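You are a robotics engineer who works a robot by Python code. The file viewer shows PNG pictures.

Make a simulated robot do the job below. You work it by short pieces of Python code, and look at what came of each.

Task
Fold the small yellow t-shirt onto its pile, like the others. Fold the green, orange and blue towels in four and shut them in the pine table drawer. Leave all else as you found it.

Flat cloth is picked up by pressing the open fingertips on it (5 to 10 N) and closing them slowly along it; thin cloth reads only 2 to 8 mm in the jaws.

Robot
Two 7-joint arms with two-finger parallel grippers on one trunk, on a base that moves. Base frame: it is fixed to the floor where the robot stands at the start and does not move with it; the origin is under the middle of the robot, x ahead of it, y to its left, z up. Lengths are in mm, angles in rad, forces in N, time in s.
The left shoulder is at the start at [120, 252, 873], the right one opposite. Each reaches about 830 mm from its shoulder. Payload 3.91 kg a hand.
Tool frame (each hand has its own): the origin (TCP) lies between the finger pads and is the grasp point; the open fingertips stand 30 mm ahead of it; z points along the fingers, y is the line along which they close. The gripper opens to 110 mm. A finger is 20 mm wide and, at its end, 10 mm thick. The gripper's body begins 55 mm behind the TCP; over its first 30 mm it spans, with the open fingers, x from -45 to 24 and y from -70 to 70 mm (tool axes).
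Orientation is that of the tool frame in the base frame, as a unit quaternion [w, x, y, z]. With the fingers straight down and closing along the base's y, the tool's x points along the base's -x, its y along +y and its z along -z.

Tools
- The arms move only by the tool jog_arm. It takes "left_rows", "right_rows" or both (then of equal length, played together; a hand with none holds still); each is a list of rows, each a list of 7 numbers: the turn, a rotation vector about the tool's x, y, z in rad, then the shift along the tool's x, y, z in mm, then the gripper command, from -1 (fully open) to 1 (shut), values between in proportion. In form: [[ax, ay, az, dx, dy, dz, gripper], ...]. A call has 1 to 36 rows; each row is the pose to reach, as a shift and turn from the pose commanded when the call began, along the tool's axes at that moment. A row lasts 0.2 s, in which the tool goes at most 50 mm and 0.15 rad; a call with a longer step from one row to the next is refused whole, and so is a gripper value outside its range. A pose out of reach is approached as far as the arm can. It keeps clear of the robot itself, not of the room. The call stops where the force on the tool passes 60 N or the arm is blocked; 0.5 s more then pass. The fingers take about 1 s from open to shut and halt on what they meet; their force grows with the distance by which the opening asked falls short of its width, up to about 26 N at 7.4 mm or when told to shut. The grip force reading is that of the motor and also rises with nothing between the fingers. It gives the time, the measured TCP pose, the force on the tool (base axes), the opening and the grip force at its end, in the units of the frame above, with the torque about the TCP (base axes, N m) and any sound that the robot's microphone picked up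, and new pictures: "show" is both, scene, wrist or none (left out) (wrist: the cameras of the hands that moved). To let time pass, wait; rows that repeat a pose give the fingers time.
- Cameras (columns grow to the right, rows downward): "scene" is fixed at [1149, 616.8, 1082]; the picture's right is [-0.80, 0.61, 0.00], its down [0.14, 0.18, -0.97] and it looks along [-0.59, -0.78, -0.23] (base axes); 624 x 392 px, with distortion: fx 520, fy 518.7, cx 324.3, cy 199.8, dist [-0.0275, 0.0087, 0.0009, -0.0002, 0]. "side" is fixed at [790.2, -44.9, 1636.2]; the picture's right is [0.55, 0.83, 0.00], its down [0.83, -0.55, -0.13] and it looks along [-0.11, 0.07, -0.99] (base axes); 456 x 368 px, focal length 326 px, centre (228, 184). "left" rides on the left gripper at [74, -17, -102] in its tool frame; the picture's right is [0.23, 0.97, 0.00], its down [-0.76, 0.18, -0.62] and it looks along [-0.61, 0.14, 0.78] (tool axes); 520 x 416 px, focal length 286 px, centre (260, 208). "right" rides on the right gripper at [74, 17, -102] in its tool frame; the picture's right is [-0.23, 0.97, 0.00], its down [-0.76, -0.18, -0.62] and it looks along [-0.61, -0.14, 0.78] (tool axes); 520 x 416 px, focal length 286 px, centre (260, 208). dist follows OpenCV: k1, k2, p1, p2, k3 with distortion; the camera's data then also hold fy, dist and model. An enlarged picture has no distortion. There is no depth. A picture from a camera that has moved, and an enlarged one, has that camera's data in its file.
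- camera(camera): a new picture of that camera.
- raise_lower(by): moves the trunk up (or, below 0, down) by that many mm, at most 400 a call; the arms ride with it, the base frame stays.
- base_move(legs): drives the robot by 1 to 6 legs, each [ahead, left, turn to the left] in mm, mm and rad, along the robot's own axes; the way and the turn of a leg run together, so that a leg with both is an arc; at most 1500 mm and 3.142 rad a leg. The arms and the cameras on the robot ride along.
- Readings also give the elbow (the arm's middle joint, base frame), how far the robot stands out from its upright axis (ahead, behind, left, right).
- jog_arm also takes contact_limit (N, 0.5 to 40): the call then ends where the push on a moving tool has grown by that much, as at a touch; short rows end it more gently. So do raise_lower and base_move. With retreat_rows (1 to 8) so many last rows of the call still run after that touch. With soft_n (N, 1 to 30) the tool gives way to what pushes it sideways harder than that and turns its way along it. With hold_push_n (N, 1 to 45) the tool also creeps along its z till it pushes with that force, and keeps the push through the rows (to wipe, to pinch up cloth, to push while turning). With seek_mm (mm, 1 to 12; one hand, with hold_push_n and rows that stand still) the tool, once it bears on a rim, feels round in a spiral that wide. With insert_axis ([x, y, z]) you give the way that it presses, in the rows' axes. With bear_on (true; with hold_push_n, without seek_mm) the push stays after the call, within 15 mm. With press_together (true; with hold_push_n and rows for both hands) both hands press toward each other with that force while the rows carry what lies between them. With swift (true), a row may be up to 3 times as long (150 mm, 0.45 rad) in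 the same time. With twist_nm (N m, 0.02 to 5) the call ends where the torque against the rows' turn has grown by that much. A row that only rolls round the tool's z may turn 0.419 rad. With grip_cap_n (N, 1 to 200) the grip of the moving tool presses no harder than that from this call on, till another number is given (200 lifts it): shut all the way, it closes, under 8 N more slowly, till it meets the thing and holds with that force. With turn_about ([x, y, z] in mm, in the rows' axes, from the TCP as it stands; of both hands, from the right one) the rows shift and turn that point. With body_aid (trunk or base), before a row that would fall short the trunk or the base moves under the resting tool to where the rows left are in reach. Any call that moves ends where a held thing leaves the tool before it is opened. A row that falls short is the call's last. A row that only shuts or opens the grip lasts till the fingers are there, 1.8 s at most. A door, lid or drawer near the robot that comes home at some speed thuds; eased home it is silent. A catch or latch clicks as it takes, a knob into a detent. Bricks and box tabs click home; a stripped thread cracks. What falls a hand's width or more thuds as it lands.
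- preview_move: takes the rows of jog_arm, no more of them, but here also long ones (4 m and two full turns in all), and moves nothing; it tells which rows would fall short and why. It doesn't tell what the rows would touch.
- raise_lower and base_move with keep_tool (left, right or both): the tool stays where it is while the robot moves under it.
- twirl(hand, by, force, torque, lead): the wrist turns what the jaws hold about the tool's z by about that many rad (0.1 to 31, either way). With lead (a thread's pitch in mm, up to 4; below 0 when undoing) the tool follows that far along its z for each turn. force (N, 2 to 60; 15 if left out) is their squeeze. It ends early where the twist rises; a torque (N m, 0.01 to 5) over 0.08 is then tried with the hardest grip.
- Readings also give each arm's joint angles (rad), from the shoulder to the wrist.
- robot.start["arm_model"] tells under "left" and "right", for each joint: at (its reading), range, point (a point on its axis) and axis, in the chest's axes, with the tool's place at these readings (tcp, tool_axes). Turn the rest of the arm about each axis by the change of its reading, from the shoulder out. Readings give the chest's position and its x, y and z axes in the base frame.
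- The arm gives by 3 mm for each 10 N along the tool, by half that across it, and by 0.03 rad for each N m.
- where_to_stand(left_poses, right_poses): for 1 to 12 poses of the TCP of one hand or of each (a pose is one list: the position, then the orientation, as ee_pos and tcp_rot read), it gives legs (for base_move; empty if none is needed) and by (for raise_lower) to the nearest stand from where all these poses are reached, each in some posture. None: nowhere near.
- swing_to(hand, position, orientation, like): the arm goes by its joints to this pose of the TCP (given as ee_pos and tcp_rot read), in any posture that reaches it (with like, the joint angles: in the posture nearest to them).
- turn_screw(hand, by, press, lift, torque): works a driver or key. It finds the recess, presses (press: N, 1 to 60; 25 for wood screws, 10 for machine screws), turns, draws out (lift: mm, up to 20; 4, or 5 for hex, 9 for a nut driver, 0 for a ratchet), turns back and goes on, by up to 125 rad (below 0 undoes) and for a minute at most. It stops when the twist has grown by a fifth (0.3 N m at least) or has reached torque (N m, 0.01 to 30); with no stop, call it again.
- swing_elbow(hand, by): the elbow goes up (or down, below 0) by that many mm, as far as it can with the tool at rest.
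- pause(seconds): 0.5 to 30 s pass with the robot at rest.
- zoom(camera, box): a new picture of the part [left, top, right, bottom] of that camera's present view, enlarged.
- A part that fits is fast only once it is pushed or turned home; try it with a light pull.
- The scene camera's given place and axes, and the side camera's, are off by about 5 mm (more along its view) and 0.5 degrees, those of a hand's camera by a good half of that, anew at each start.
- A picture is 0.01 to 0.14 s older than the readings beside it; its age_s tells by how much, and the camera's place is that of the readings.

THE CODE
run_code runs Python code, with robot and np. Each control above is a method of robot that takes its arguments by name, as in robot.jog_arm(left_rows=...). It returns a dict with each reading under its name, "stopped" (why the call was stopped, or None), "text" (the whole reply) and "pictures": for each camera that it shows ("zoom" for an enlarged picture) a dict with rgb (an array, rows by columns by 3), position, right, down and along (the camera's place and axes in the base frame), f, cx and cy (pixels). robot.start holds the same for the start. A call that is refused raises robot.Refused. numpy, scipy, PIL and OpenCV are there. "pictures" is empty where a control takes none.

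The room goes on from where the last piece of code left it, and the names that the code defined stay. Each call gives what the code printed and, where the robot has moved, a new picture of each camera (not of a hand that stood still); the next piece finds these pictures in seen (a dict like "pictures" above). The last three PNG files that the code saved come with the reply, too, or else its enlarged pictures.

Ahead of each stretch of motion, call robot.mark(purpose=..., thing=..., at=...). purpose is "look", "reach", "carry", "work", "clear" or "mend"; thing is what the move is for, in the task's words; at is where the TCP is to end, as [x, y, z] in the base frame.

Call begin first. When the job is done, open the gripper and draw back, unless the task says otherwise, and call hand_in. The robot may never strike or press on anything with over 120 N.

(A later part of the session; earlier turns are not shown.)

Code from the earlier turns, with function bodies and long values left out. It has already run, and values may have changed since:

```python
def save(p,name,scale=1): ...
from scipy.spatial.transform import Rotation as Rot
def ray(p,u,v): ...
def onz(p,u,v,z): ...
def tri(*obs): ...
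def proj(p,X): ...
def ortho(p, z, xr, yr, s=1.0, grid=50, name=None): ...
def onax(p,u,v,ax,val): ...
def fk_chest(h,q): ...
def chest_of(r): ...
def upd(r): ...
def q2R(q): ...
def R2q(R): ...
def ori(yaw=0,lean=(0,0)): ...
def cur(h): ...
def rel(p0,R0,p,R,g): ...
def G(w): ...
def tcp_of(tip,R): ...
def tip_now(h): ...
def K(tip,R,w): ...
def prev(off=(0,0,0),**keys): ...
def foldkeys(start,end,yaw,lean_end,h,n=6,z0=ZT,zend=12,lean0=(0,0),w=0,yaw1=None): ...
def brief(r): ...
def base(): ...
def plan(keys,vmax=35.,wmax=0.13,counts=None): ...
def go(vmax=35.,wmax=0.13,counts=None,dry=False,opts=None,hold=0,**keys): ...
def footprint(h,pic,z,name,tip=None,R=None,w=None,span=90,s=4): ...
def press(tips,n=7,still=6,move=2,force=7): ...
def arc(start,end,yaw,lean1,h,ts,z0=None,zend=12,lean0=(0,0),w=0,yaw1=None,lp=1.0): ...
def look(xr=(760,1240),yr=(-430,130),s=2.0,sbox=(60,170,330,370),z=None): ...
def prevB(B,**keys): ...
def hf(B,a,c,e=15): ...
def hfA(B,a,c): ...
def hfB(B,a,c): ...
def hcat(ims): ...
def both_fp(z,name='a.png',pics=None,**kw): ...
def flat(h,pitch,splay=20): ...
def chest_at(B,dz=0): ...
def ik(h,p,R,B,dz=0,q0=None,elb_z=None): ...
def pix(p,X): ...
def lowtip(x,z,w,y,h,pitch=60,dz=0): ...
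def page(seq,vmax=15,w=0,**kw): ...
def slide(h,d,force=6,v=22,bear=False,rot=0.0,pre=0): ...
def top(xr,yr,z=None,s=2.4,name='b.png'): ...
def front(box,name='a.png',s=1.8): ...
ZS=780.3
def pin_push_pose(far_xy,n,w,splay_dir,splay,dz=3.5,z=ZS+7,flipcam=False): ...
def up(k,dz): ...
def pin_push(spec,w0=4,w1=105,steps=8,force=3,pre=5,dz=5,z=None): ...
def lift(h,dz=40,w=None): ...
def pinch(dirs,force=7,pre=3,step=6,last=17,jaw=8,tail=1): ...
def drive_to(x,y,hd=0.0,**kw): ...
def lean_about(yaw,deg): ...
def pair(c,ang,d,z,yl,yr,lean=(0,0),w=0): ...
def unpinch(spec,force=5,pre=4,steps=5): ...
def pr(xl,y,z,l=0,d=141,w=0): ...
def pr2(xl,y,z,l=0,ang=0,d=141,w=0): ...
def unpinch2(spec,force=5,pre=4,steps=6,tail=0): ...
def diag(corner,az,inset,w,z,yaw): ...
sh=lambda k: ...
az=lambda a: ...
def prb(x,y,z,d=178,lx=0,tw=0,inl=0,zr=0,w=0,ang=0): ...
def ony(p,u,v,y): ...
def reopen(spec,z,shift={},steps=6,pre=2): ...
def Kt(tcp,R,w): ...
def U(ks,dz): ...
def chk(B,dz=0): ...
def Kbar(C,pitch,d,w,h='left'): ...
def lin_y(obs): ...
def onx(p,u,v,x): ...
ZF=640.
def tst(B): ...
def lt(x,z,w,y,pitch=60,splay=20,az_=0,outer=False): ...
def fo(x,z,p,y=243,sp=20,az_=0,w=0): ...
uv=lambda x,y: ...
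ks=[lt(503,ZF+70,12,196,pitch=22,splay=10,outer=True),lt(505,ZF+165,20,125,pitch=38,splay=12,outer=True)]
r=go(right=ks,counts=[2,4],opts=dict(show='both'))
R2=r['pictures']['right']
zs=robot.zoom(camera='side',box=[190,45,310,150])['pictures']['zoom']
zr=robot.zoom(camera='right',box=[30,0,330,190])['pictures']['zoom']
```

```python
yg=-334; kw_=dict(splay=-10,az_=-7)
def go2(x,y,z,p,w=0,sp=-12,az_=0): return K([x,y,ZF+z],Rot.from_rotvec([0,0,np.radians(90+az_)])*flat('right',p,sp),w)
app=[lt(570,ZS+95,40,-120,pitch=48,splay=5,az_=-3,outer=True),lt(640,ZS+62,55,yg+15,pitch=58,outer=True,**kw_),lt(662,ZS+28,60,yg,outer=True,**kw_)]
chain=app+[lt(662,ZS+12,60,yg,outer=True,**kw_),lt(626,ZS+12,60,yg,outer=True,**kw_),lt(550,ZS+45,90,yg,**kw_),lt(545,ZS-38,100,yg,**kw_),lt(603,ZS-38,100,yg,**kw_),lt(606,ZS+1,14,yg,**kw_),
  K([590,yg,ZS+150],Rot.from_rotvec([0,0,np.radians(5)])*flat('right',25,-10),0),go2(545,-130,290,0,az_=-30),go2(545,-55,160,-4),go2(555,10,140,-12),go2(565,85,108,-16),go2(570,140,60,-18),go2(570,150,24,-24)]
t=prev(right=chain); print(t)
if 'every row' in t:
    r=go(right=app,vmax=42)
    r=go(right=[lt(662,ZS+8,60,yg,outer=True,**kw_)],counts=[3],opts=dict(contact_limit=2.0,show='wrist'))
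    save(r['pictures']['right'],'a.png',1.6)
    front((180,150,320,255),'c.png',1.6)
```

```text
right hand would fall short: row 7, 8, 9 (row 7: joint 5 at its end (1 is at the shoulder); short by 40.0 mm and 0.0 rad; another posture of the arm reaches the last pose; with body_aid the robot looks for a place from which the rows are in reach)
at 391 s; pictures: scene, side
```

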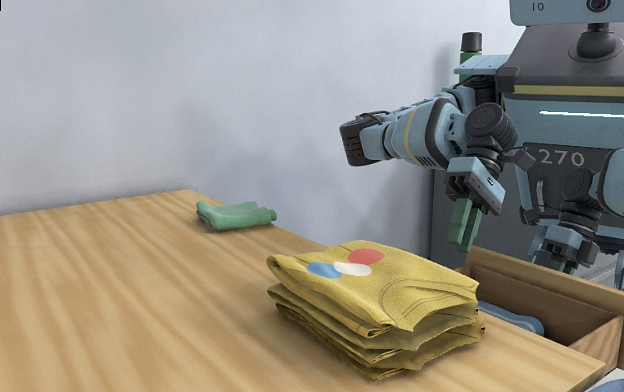

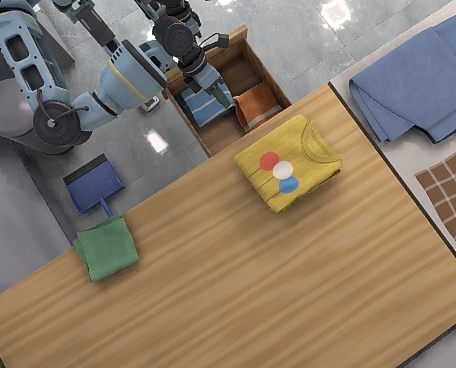

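```python
def mk(p,sp):
    kw_=dict(splay=sp,az_=-7,pitch=p)
    app=[lt(570,ZS+95,40,-120,pitch=45,splay=(sp+12)/2,az_=-3,outer=True),lt(640,ZS+62,55,yg+15,outer=True,**kw_),lt(662,ZS+28,60,yg,outer=True,**kw_)]
    g=lambda x,y,z,pp,az_=0: go2(x,y,z,pp,sp=sp,az_=az_)
    rest=[lt(662,ZS+12,60,yg,outer=True,**kw_),lt(626,ZS+12,60,yg,outer=True,**kw_),lt(550,ZS+45,90,yg,**kw_),lt(545,ZS-38,100,yg,**kw_),lt(603,ZS-38,100,yg,**kw_),lt(606,ZS+1,14,yg,**kw_),
      K([590,yg,ZS+150],Rot.from_rotvec([0,0,np.radians(5)])*flat('right',25,sp),0),g(545,-130,290,0,-30),g(545,-55,160,-4),g(555,10,140,-12),g(565,85,108,-16),g(565,140,60,-18),g(565,150,24,-24)]
    return app,rest
import re
for p in (60,55,50,45):
    for sp in (-10,-4,3,10):
        a,b=mk(p,sp); print(p,sp,re.sub(r'(; (another|no clear|the last pose|with body).*)','',prev(right=a+b)))
```

```text
60 -10 right hand would fall short: row 7, 8, 9 (row 7: joint 5 at its end (1 is at the shoulder); short by 40.0 mm and 0.0 rad
60 -4 right hand would fall short: row 7, 8, 9 (row 7: joint 3, 5 at its end (1 is at the shoulder); short by 22.0 mm and 0.017 rad
60 3 right hand would fall short: row 8, 9, 16 (row 8: joint 3, 5 at its end (1 is at the shoulder); short by 29.0 mm and 0.017 rad
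60 10 right hand would fall short: row 15, 16 (row 15: the arm is stretched; short by 9.0 mm and 0.0 rad
55 -10 every row is in reach
55 -4 every row is in reach
55 3 right hand would fall short: row 16 (row 16: the arm is stretched; short by 19.0 mm and 0.052 rad
55 10 right hand would fall short: row 15, 16 (row 15: the arm is stretched; short by 9.0 mm and 0.0 rad
50 -10 every row is in reach
50 -4 every row is in reach
50 3 right hand would fall short: row 16 (row 16: the arm is stretched; short by 19.0 mm and 0.052 rad
50 10 right hand would fall short: row 15, 16 (row 15: the arm is stretched; short by 9.0 mm and 0.0 rad
45 -10 every row is in reach
45 -4 every row is in reach
45 3 right hand would fall short: row 16 (row 16: the arm is stretched; short by 19.0 mm and 0.052 rad
45 10 right hand would fall short: row 15, 16 (row 15: the arm is stretched; short by 9.0 mm and 0.0 rad
at 391 s; pictures: scene, side
```

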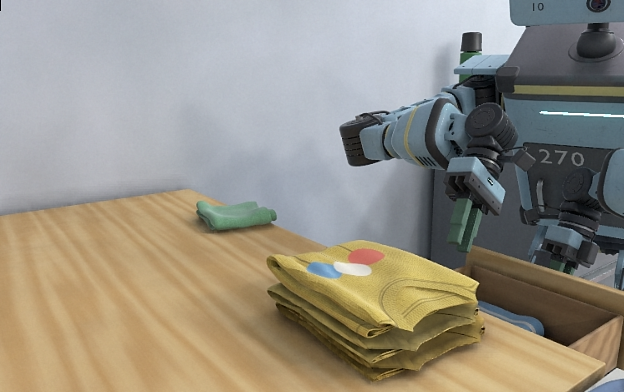

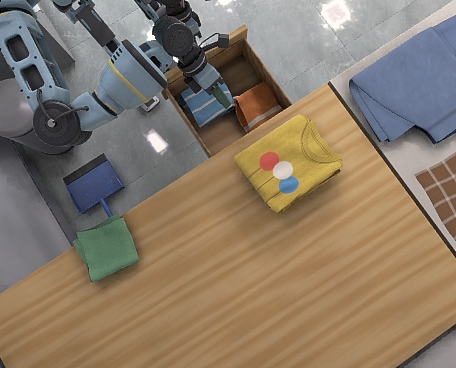

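```python
def clear(k):
    p,R,w=k; out=[]
    body=[p+R.apply([a,b,c]) for a in(-60,26) for b in(-56,56) for c in(-55,-100)]
    cam=[p+R.apply([74+a,17+b,-102+c]) for a in(-20,20) for b in(-18,18) for c in(-20,20)]
    def d(q):
        dx=610-q[0]; dz=max(q[2]-781,745-q[2],0)
        dt=np.hypot(max(dx,0),dz) if (dx>0 or dz>0) else dx
        dp=np.linalg.norm([max(650-q[0],0),max(58-q[1],0),max(q[2]-852,0)])
        return min(dt,dp)
    return round(min(d(q) for q in body)),round(min(d(q) for q in cam))
def g0(x,y,z,p,w=0,sp=20,az_=0): return K([x,y,ZF+z],Rot.from_rotvec([0,0,np.radians(-90+az_)])*flat('right',p,sp),w)
for p,sp in((55,20),(50,20),(55,26),(50,26)):
    kw_=dict(splay=sp,az_=-7,pitch=p)
    a=[lt(570,ZS+95,40,-120,pitch=45,splay=15,az_=-3,outer=True),lt(640,ZS+62,55,yg+15,outer=True,**kw_),lt(662,ZS+28,60,yg,outer=True,**kw_),lt(662,ZS+12,60,yg,outer=True,**kw_),lt(626,ZS+12,60,yg,outer=True,**kw_),lt(550,ZS+45,90,yg,**kw_),lt(545,ZS-38,100,yg,**kw_),lt(603,ZS-38,100,yg,**kw_),lt(606,ZS+1,14,yg,**kw_),K([590,yg,ZS+150],flat('right',25,sp),0)]
    b=[g0(545,-130,290,5,sp=sp,az_=40),g0(550,-55,160,4,sp=sp),g0(558,10,140,12,sp=sp),g0(562,85,108,16,sp=sp),g0(563,135,60,20,sp=sp),g0(563,145,24,26,sp=sp)]
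    print(p,sp,re.sub(r'(; (another|no clear|the last pose|with body).*)','',prev(right=a+b)),[clear(k) for k in b[1:]])
a,b=mk(54,-10); print([clear(k) for k in b[-5:]])
```

```text
55 20 every row is in reach [(121, 142), (93, 77), (64, 47), (52, 37), (52, 6)]
50 20 every row is in reach [(121, 142), (93, 77), (64, 47), (52, 37), (52, 6)]
55 26 every row is in reach [(127, 150), (99, 89), (72, 62), (61, 52), (61, 15)]
50 26 every row is in reach [(127, 150), (99, 89), (72, 62), (61, 52), (61, 15)]
[(88, 181), (51, 156), (41, 130), (1, 118), (1, 118)]
at 391 s; pictures: scene, side
```

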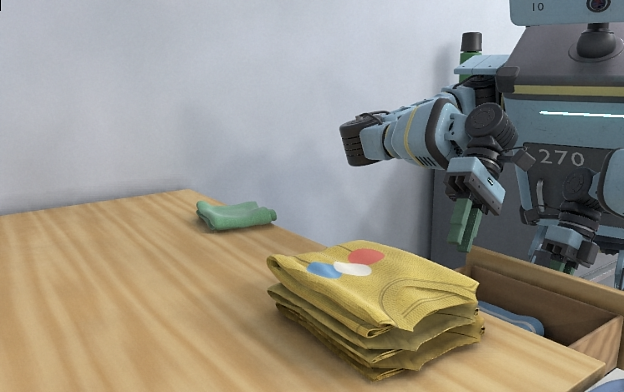

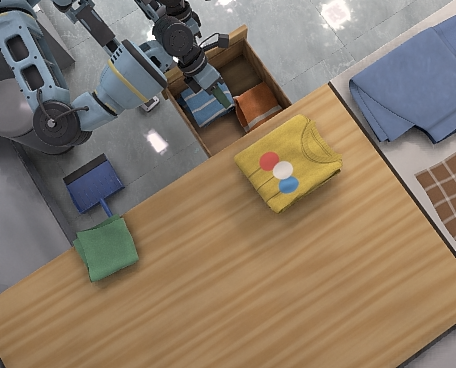

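```python
kw_=dict(splay=26,az_=-7,pitch=55); yg=-332
robot.mark(purpose='reach',thing='green towel',at=[655,-345,850])
app=[lt(575,ZS+90,40,-130,pitch=47,splay=19,az_=-3,outer=True),lt(642,ZS+60,55,yg+12,outer=True,**kw_),lt(662,ZS+28,60,yg,outer=True,**kw_)]
r=go(right=app,vmax=42)
r=go(right=[lt(662,ZS+8,60,yg,outer=True,**kw_)],counts=[3],opts=dict(contact_limit=2.0,show='wrist'))
save(r['pictures']['right'],'a.png',1.6)
front((180,150,320,255),'c.png',1.6)
zc_=tip_now('right')[2]-40*np.sin(np.radians(55)); print('corner z',zc_-ZS)
```

```text
t 393.6 stopped: None base [-60.1, 62.2, 0.252]
  left tip [288.9 162.9 672.7] F [0.4, 0.2, 0.6] w 27.9 gf 0.1 elb [265.9, 446.9, 973.1] q [2.073, 0.208, -2.053, 2.286, -2.423, 1.435, 0.431]
  right tip [ 686.5 -334.2  841. ] F [-0.8, -1.2, -1.0] w 60.1 gf 0.2 elb [215.1, -470.1, 1001.9] q [1.618, 1.491, -1.168, 1.541, -1.339, 0.405, -1.588]
  * right joints allow a turn about the tool's z of [4.538, -1.396]
  * stops so far 2
t 395.0 stopped: stopped in row 3 (right hand): the force on the tool changed by as much as was asked; the commanded pose now lies on the row's line, as far along as the tool got base [-60.1, 62.3, 0.252]
  left tip [288.9 163.  672.6] F [0.4, 0.2, 1.0] w 27.9 gf 0.2 elb [265.9, 446.9, 973.1] q [2.072, 0.208, -2.053, 2.286, -2.423, 1.435, 0.431]
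  right tip [ 684.7 -334.3  828.5] F [0.4, -0.7, 0.9] w 59.6 gf 0.1 elb [214.9, -470.0, 999.9] q [1.588, 1.489, -1.173, 1.539, -1.323, 0.37, -1.611]
  * right joints allow a turn about the tool's z of [4.538, -1.396]
  * stops so far 2
  * stopped in row 3 (right hand) the force on the tool changed by as much as was asked; the commanded pose now lies on the row's line, as far along as the tool got
corner z 15.481347228815707
at 395 s; pictures: scene, right, side, a.png, c.png
```

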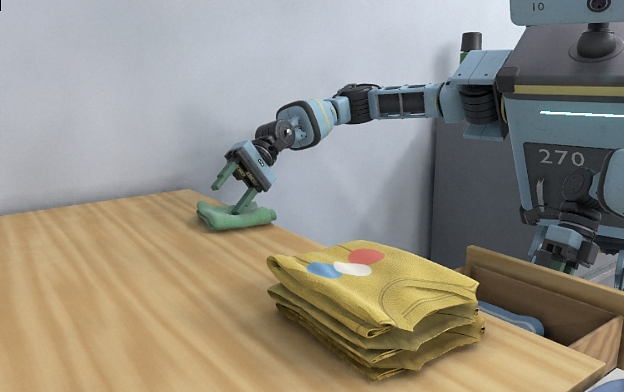

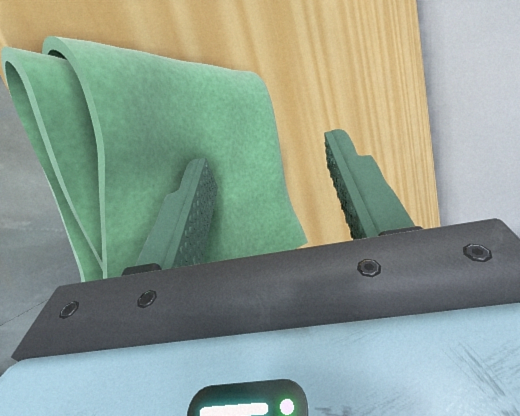

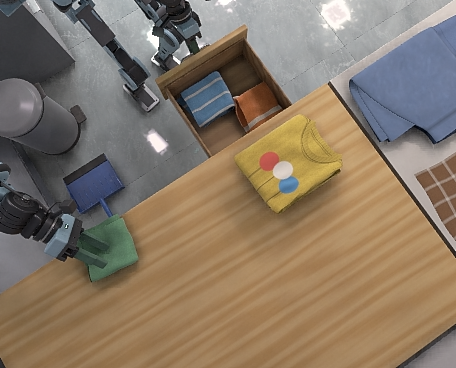

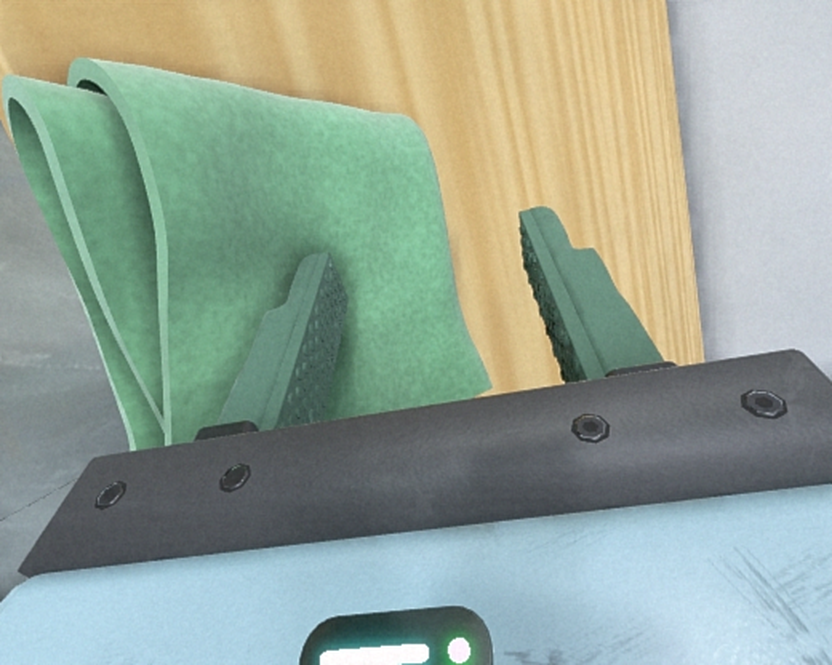

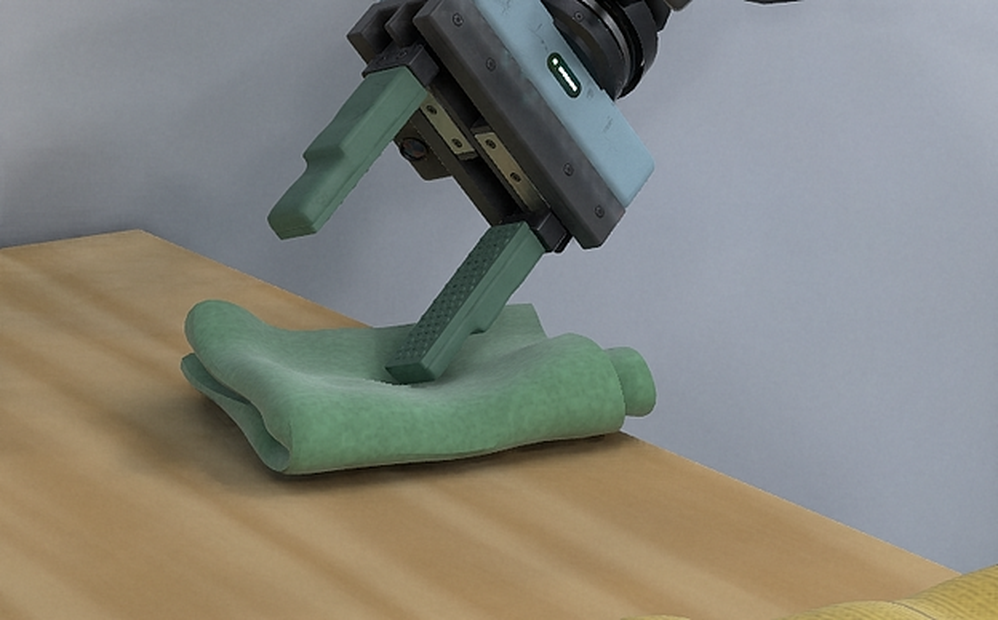

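```python
r=go(right=[lt(645,zc_-1,60,yg+1,outer=True,**kw_),lt(626,zc_-1,60,yg+2,outer=True,**kw_)],counts=[2,2])
r=go(right=[lt(614,ZS+52,70,yg+2,**kw_),lt(552,ZS+50,88,yg+4,**kw_),lt(540,ZS-8,94,yg+6,**kw_)],counts=[2,2,3],opts=dict(show='both'))
save(r['pictures']['right'],'a.png',1.6)
top((520,760),(-440,-220),z=ZS+12,s=3,name='b.png')
front((190,160,330,265),'c.png',1.6)
```

```text
t 396.2 stopped: None base [-60.2, 62.2, 0.252]
  left tip [288.9 163.  672.6] F [0.4, 0.4, 0.6] w 27.9 gf 0.1 elb [265.9, 446.9, 973.1] q [2.073, 0.208, -2.053, 2.286, -2.423, 1.433, 0.431]
  right tip [ 649.1 -332.5  827.7] F [0.5, -1.2, 1.5] w 59.4 gf 0.0 elb [186.9, -480.9, 1018.9] q [1.539, 1.599, -1.194, 1.684, -1.337, 0.286, -1.545]
  * right joints allow a turn about the tool's z of [4.538, -1.396]
  * stops so far 2
t 398.8 stopped: None base [-60.2, 62.3, 0.252]
  left tip [288.9 162.9 672.6] F [0.4, 0.2, 0.8] w 27.9 gf 0.0 elb [265.9, 446.9, 973.1] q [2.073, 0.208, -2.053, 2.288, -2.423, 1.435, 0.431]
  right tip [ 566.8 -329.8  811.3] F [-0.6, -0.7, -1.3] w 92.5 gf 0.0 elb [130.9, -492.0, 1061.1] q [1.47, 1.817, -1.311, 1.965, -1.705, 0.086, -1.147]
  * right joints allow a turn about the tool's z of [4.189, -2.967]
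  * stops so far 2
at 399 s; pictures: scene, right, side, a.png, b.png, c.png
```

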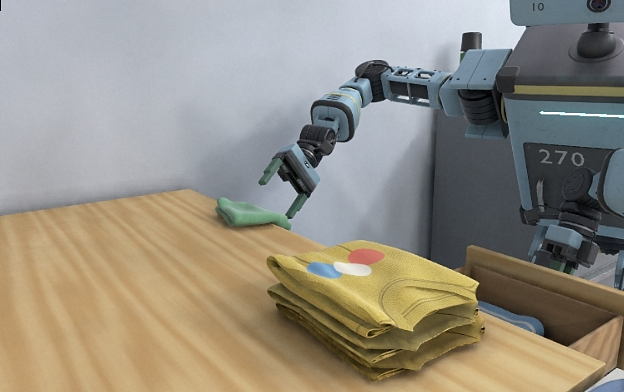

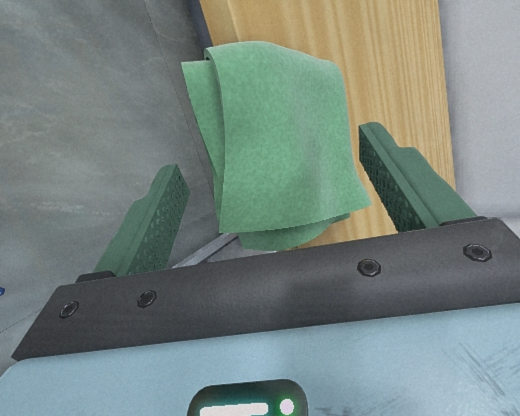

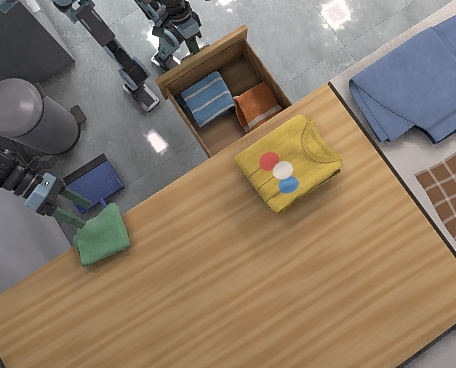

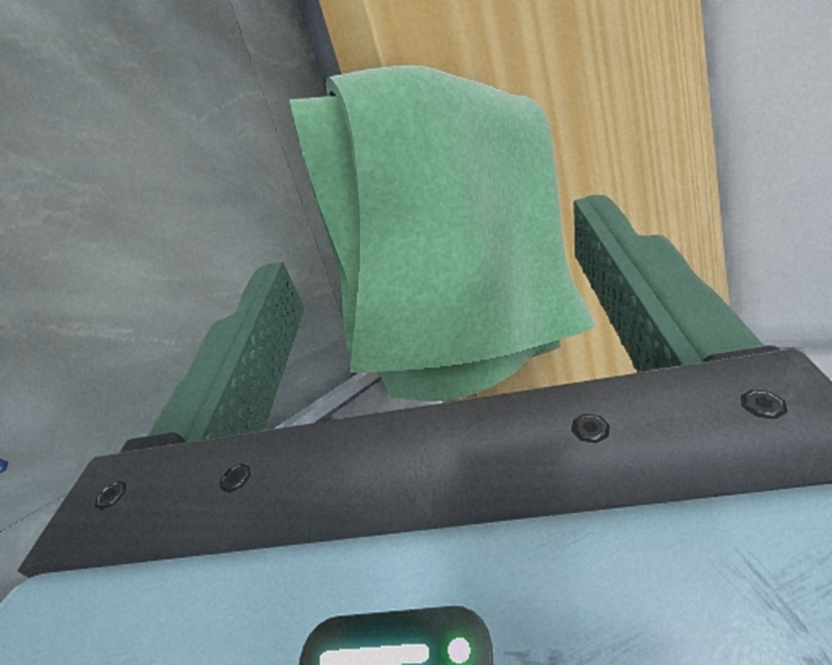

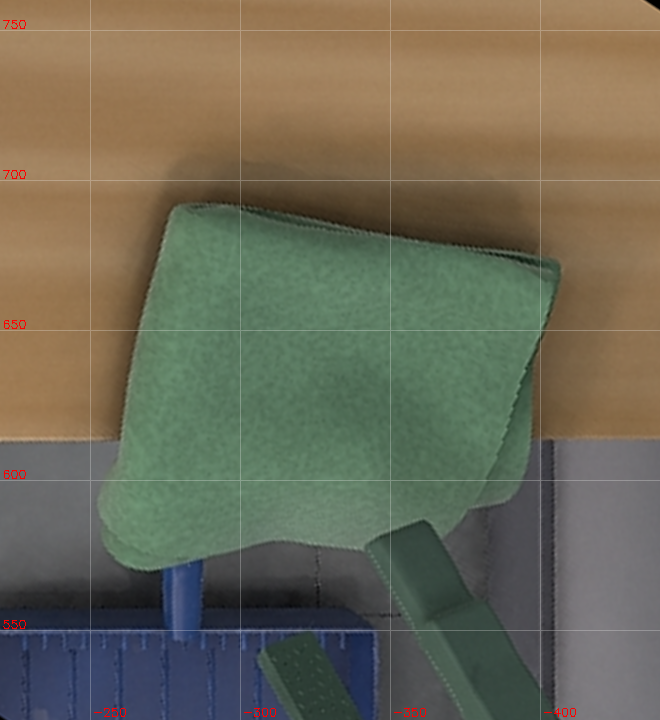

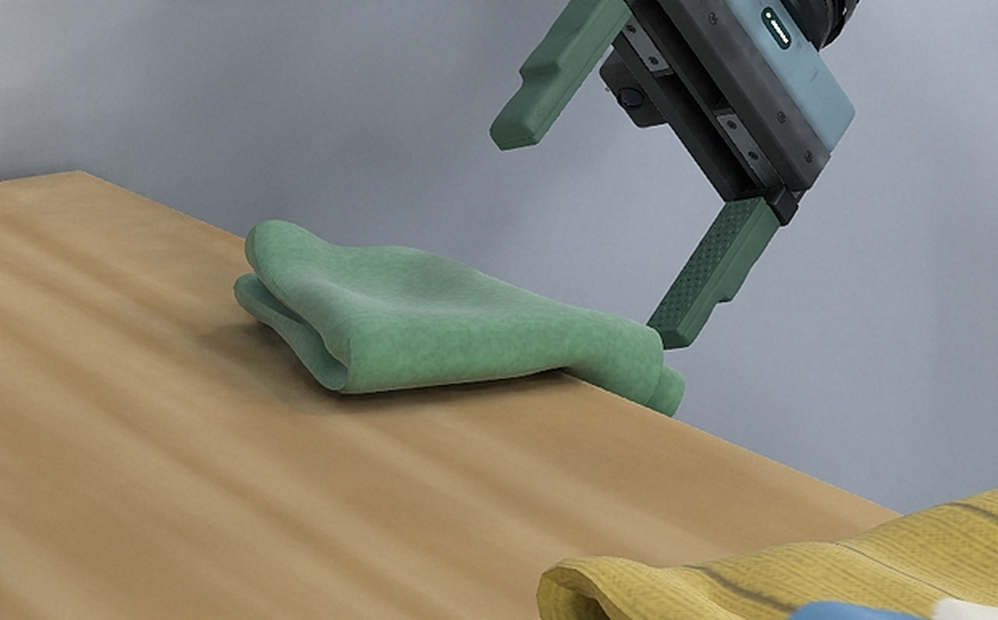

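```python
import inspect
r=robot.camera(camera='right'); R2=r['pictures']['right']
r2=robot.camera(camera='scene'); r3=robot.camera(camera='side')
from PIL import Image
Image.fromarray(R2['rgb']).resize((1040,832)).save('r.png')
Image.fromarray(r3['pictures']['side']['rgb']).resize((912,736)).save('s.png')
Image.fromarray(r2['pictures']['scene']['rgb']).resize((1248,784)).save('sc.png')
print(tip_now('right'),tip_now('left'))
```

```text
[ 566.83378186 -329.78431583  811.31620939] [288.90581229 162.91542809 672.61686103]
at 399 s; pictures: r.png, s.png, sc.png
```

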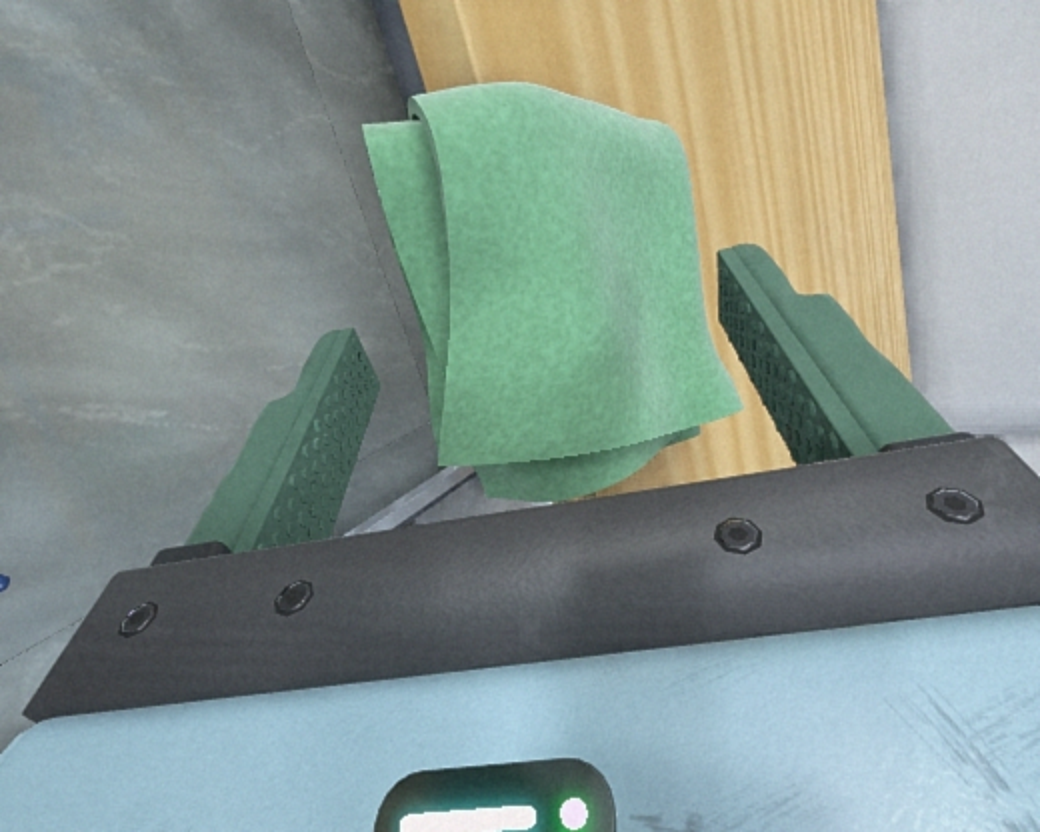

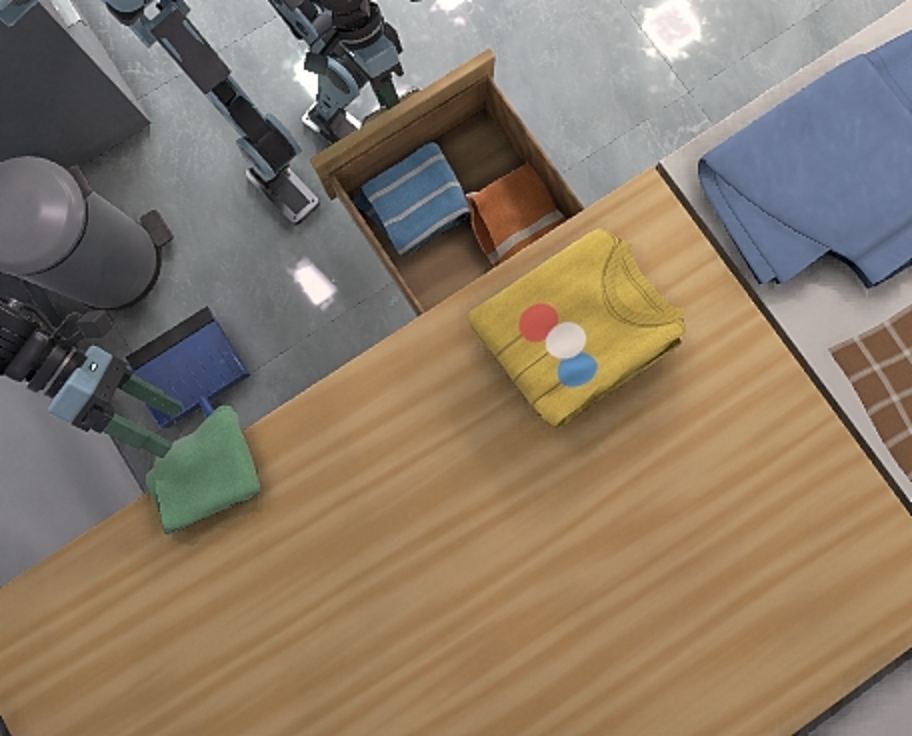

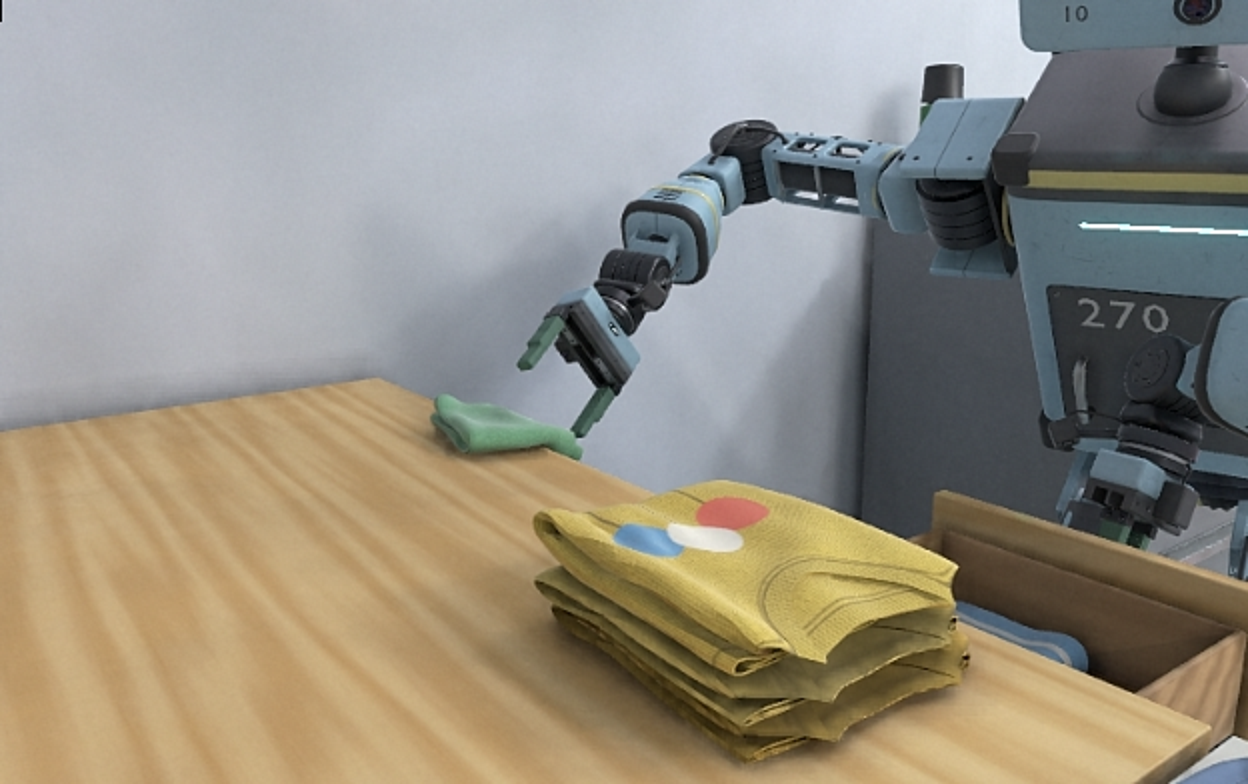

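```python
zs=robot.zoom(camera='side',box=[60,185,150,275])['pictures']['zoom']
zc=robot.zoom(camera='scene',box=[205,170,315,250])['pictures']['zoom']
Image.fromarray(zs['rgb']).save('zs.png'); Image.fromarray(zc['rgb']).save('zc.png')
print(zs['rgb'].shape,zc['rgb'].shape)
for (u,v) in [(181,62),(205,50),(225,130),(220,232),(245,248),(217,190)]:
    print((u,v),[np.round(onx(R2,u,v,x)) for x in (570,580,590,600)])
```

```text
(368, 456, 3) (388, 624, 3)
(181, 62) [array([ 570., -267.,  772.]), array([ 580., -263.,  760.]), array([ 590., -260.,  748.]), array([ 600., -256.,  736.])]
(205, 50) [array([ 570., -268.,  793.]), array([ 580., -265.,  783.]), array([ 590., -261.,  773.]), array([ 600., -258.,  763.])]
(225, 130) [array([ 570., -309.,  789.]), array([ 580., -309.,  779.]), array([ 590., -309.,  768.]), array([ 600., -309.,  758.])]
(220, 232) [array([ 570., -376.,  752.]), array([ 580., -382.,  738.]), array([ 590., -387.,  724.]), array([ 600., -393.,  710.])]
(245, 248) [array([ 570., -387.,  773.]), array([ 580., -394.,  761.]), array([ 590., -401.,  749.]), array([ 600., -407.,  737.])]
(217, 190) [array([ 570., -344.,  764.]), array([ 580., -347.,  752.]), array([ 590., -350.,  739.]), array([ 600., -353.,  726.])]
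at 399 s; pictures: zs.png, zc.png
```

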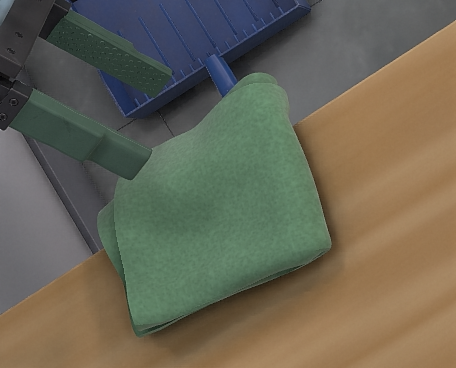

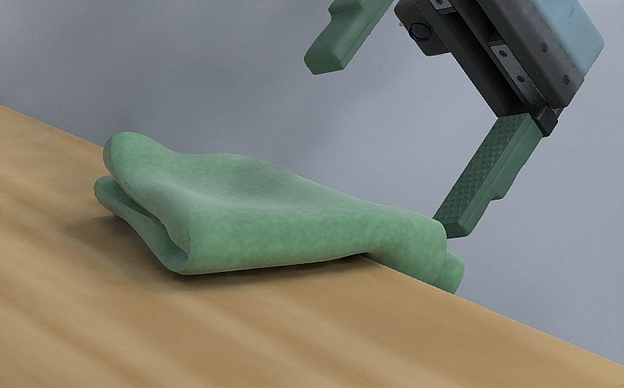

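```python
kw_=dict(splay=26,az_=-7,pitch=55); yg=-329
ks=[lt(556,ZS-42,106,yg,**kw_),lt(580,ZS-54,108,yg,**kw_),lt(599,ZS-52,108,yg,**kw_),lt(604,ZS-24,100,yg,**kw_),lt(605,ZS+1,80,yg,**kw_)]
for k in ks:
    p,R,w=k
    tips=[p+R.apply([a,b,30]) for a in(-10,10) for b in (-w/2-10,-w/2,w/2,w/2+10)]
    tips=np.array(tips); lo=tips[tips[:,2].argsort()[:4]]; hi=tips[tips[:,2].argsort()[4:]]
    print(np.round(lo[:,0].max()),np.round(lo[:,2].max()),'upper lowest',np.round(hi[hi[:,2].argmin()]))
robot.mark(purpose='reach',thing='green towel',at=[float(v) for v in ks[-1][0]])
r=go(right=ks,vmax=14,opts=dict(show='both',contact_limit=8))
R2=r['pictures']['right']
zc=robot.zoom(camera='scene',box=[205,170,315,250])['pictures']['zoom']
```

```text
558.0 741.0 upper lowest [ 619. -346.  823.]
582.0 729.0 upper lowest [ 644. -346.  812.]
601.0 731.0 upper lowest [ 663. -346.  814.]
606.0 759.0 upper lowest [ 663. -345.  836.]
607.0 784.0 upper lowest [ 653. -344.  844.]
t 404.6 stopped: None base [-60.2, 62.3, 0.252]
  left tip [288.9 162.9 672.6] F [0.4, 0.1, 0.5] w 27.9 gf 0.1 elb [265.9, 446.9, 973.1] q [2.073, 0.208, -2.053, 2.288, -2.423, 1.435, 0.431]
  right tip [ 628.2 -331.4  813.8] F [-0.7, -0.8, -1.7] w 79.0 gf 0.1 elb [174.0, -485.1, 1027.0] q [1.484, 1.648, -1.206, 1.756, -1.405, 0.223, -1.468]
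  * right joints allow a turn about the tool's z of [4.363, -1.571]
  * stops so far 2
at 405 s; pictures: scene, right, side, 765_zoom.png
```

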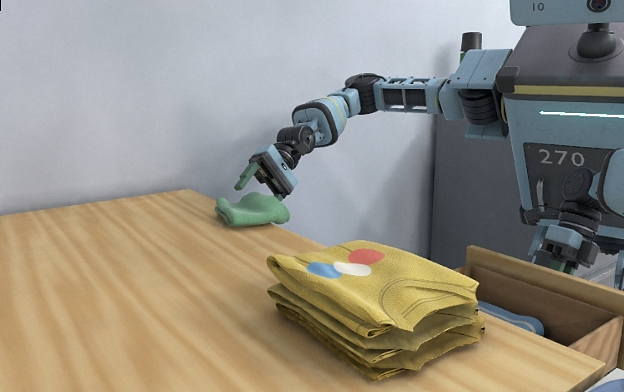

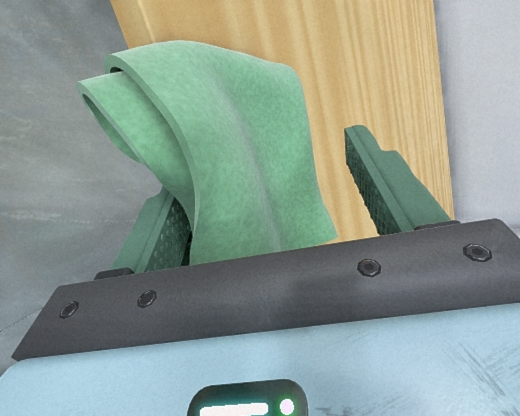

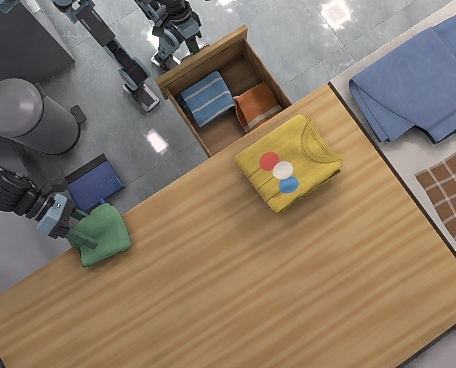

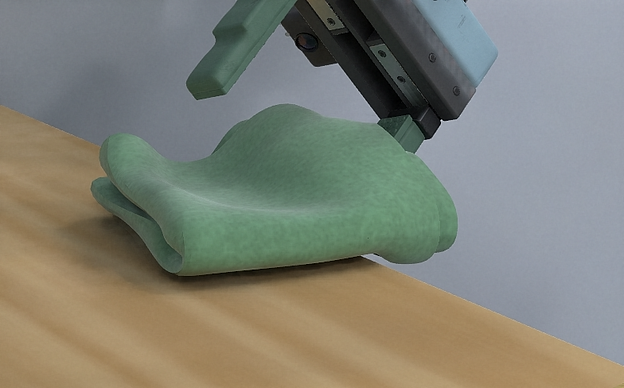

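```python
z1=robot.zoom(camera='right',box=[60,60,320,290])['pictures']['zoom']
zs=robot.zoom(camera='side',box=[50,185,150,275])['pictures']['zoom']
```

```text
at 405 s; pictures: 767_zoom.png, 768_zoom.png
```

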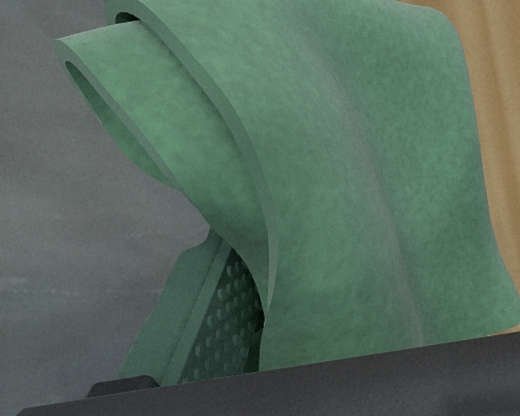

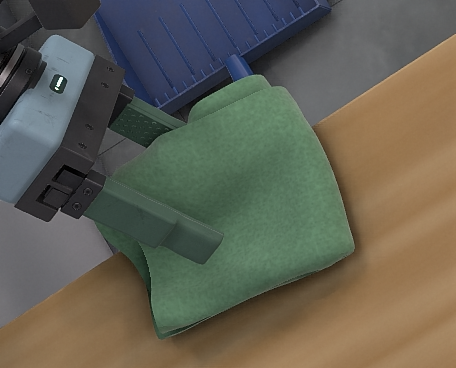

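```python
robot.mark(purpose='reach',thing='green towel',at=[float(v) for v in lt(606,ZS+2,10,yg,**kw_)[0]])
ks=[lt(606,ZS+2,w,yg,**kw_) for w in (60,42,26,12)]
ks[-1]=(ks[-1][0],ks[-1][1],0)
r=go(right=ks,counts=[2,2,2,2],hold=2,opts=dict(show='both',grip_cap_n=22))
zc=robot.zoom(camera='scene',box=[205,170,315,250])['pictures']['zoom']
```

```text
t 406.9 stopped: None base [-60.1, 62.3, 0.252]
  left tip [288.8 163.  672.6] F [0.3, 0.3, 0.6] w 27.9 gf 0.0 elb [265.9, 446.9, 973.1] q [2.073, 0.208, -2.053, 2.288, -2.423, 1.435, 0.431]
  right tip [ 610.  -329.7  789.4] F [0.9, -1.4, 3.4] w 14.1 gf 18.7 elb [167.9, -485.8, 1031.2] q [1.414, 1.674, -1.243, 1.805, -1.527, 0.099, -1.354]
  * left_mean force [0.5, 0.19, 0.64]
  * right_mean force [0.69, -1.39, 2.65]
  * right joints allow a turn about the tool's z of [6.283, -1.571]
  * stops so far 2
at 407 s; pictures: scene, right, side, 771_zoom.png
```

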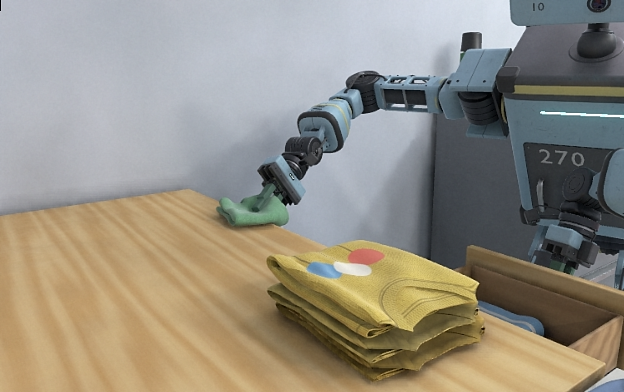

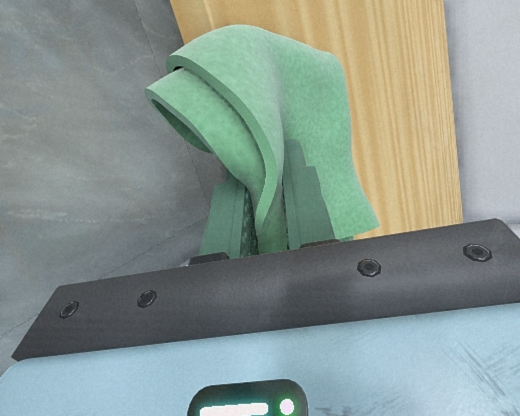

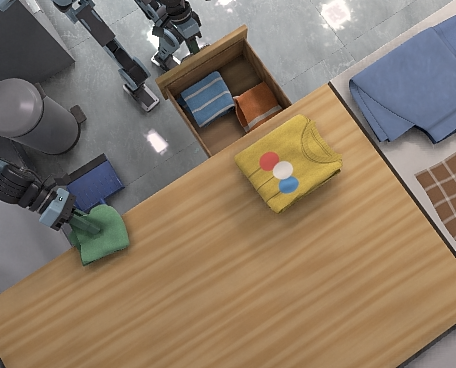

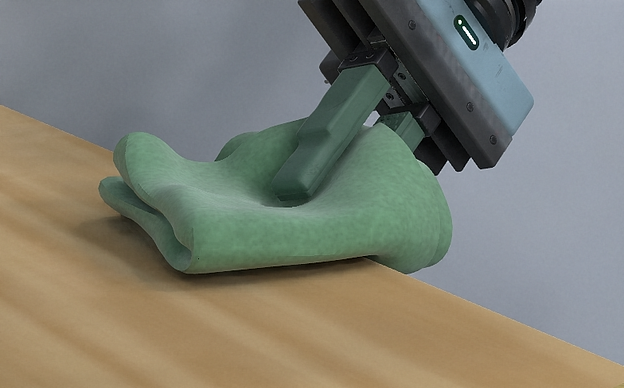

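```python
k1=K([603,yg,ZS+50],Rot.from_rotvec([0,0,np.radians(-7)])*flat('right',44,26),0)
k2=K([580,yg+25,ZS+150],Rot.from_rotvec([0,0,np.radians(-16)])*flat('right',22,26),0)
robot.mark(purpose='carry',thing='green towel',at=[float(v) for v in k2[0]])
r=go(right=[k1,k2],vmax=22,hold=1,opts=dict(show='both',grip_cap_n=22))
zc=robot.zoom(camera='scene',box=[195,100,335,230])['pictures']['zoom']
zs=robot.zoom(camera='side',box=[20,150,150,275])['pictures']['zoom']
```

```text
t 409.7 stopped: None base [-60.2, 62.3, 0.252]
  left tip [289.  162.9 672.6] F [0.6, 0.3, 0.6] w 27.9 gf 0.1 elb [265.9, 446.9, 973.1] q [2.073, 0.208, -2.053, 2.288, -2.423, 1.435, 0.431]
  right tip [ 580.2 -303.2  927.1] F [-0.2, -0.1, -1.0] w 12.6 gf 25.7 elb [205.0, -474.8, 1022.0] q [1.663, 1.529, -0.768, 1.73, -1.436, 1.292, -0.937]
  * right joints allow a turn about the tool's z of [3.84, -1.92]
  * stops so far 2
at 410 s; pictures: scene, right, side, 775_zoom.png, 776_zoom.png
```

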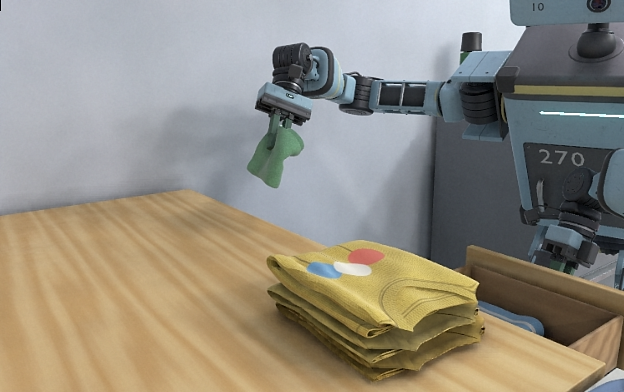

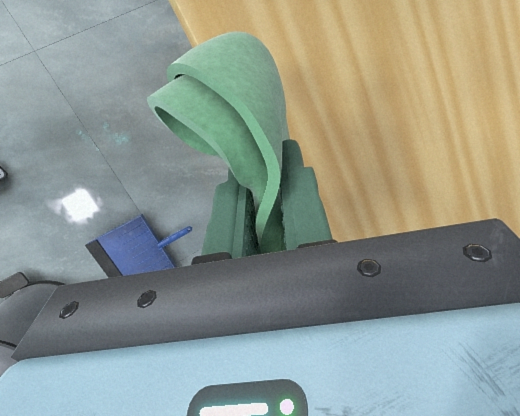

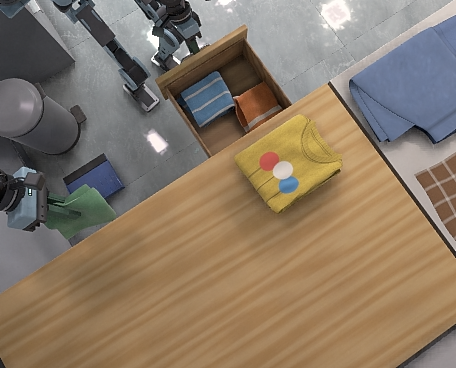

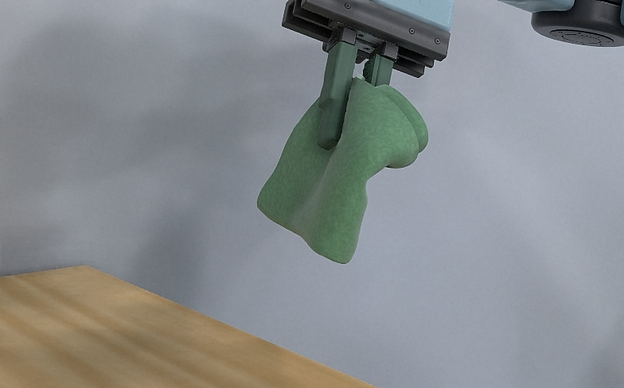

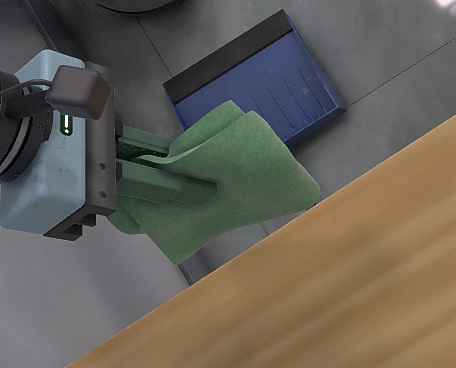

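```python
for pend in (26,34,42):
    ks=[g0(550,-150,290,8,sp=26,az_=40),g0(550,-55,160,4,sp=26),g0(558,10,140,10,sp=26),g0(562,75,108,16,sp=26),g0(563,115,62,pend-8,sp=26),g0(563,130,22,pend,sp=26)]
    print(pend,prev(right=ks)); print([clear(k) for k in ks])
zs=robot.zoom(camera='side',box=[190,45,310,150]) ['pictures']['zoom']
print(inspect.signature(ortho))
ortho(zs,660,(340,620),(20,320),3,name='dr.png')
```

```text
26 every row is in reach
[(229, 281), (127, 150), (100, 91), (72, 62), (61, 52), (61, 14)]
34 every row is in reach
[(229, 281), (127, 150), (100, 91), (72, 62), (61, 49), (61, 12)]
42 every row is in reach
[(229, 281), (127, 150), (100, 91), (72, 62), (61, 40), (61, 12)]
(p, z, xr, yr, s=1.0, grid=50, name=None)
at 410 s; pictures: scene, side, dr.png
```

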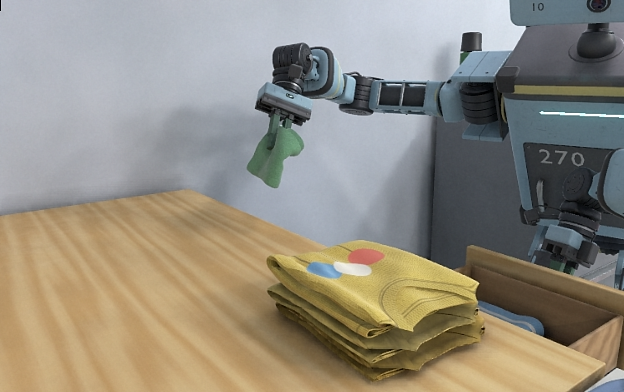

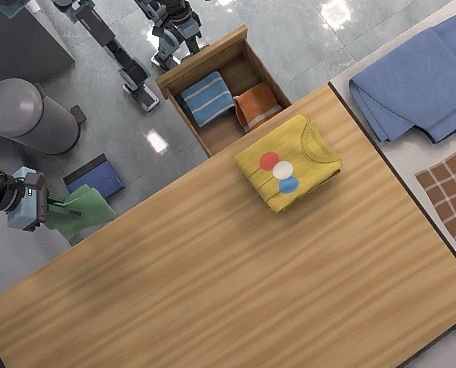

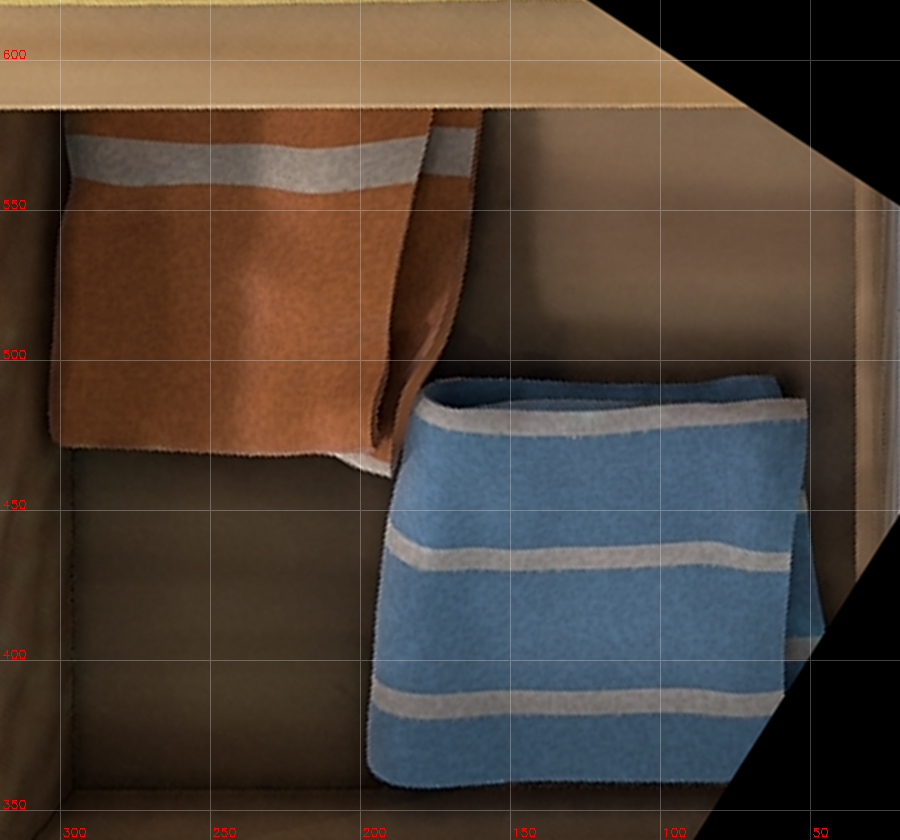

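```python
ks=[g0(540,-170,270,10,sp=26,az_=36),g0(532,-60,170,8,sp=26),g0(536,10,140,12,sp=26),g0(545,75,108,20,sp=26),g0(557,116,62,30,sp=26)]
print([clear(k) for k in ks])
robot.mark(purpose='carry',thing='green towel',at=[float(v) for v in g0(562,128,20,40,sp=26)[0]])
r=go(right=ks,vmax=20,wmax=0.12,opts=dict(show='both',grip_cap_n=22))
zs=robot.zoom(camera='side',box=[190,45,310,165]) ['pictures']['zoom']
zc=robot.zoom(camera='scene',box=[430,150,624,392])['pictures']['zoom']
```

```text
[(221, 265), (142, 161), (114, 104), (85, 75), (67, 47)]
t 416.7 stopped: None base [-60.2, 62.3, 0.252]
  left tip [289.  162.9 672.6] F [0.7, 0.4, 0.6] w 27.9 gf 0.0 elb [265.9, 446.9, 973.1] q [2.072, 0.208, -2.053, 2.286, -2.424, 1.433, 0.431]
  right tip [555.4 116.8 701.6] F [0.6, -0.9, -0.6] w 12.0 gf 26.4 elb [398.1, -78.0, 948.0] q [1.969, 0.073, -1.735, 1.255, -2.229, 1.78, 1.346]
  * right joints allow a turn about the tool's z of [1.92, -4.363]
  * stops so far 2
at 417 s; pictures: scene, right, side, 785_zoom.png, 786_zoom.png
```

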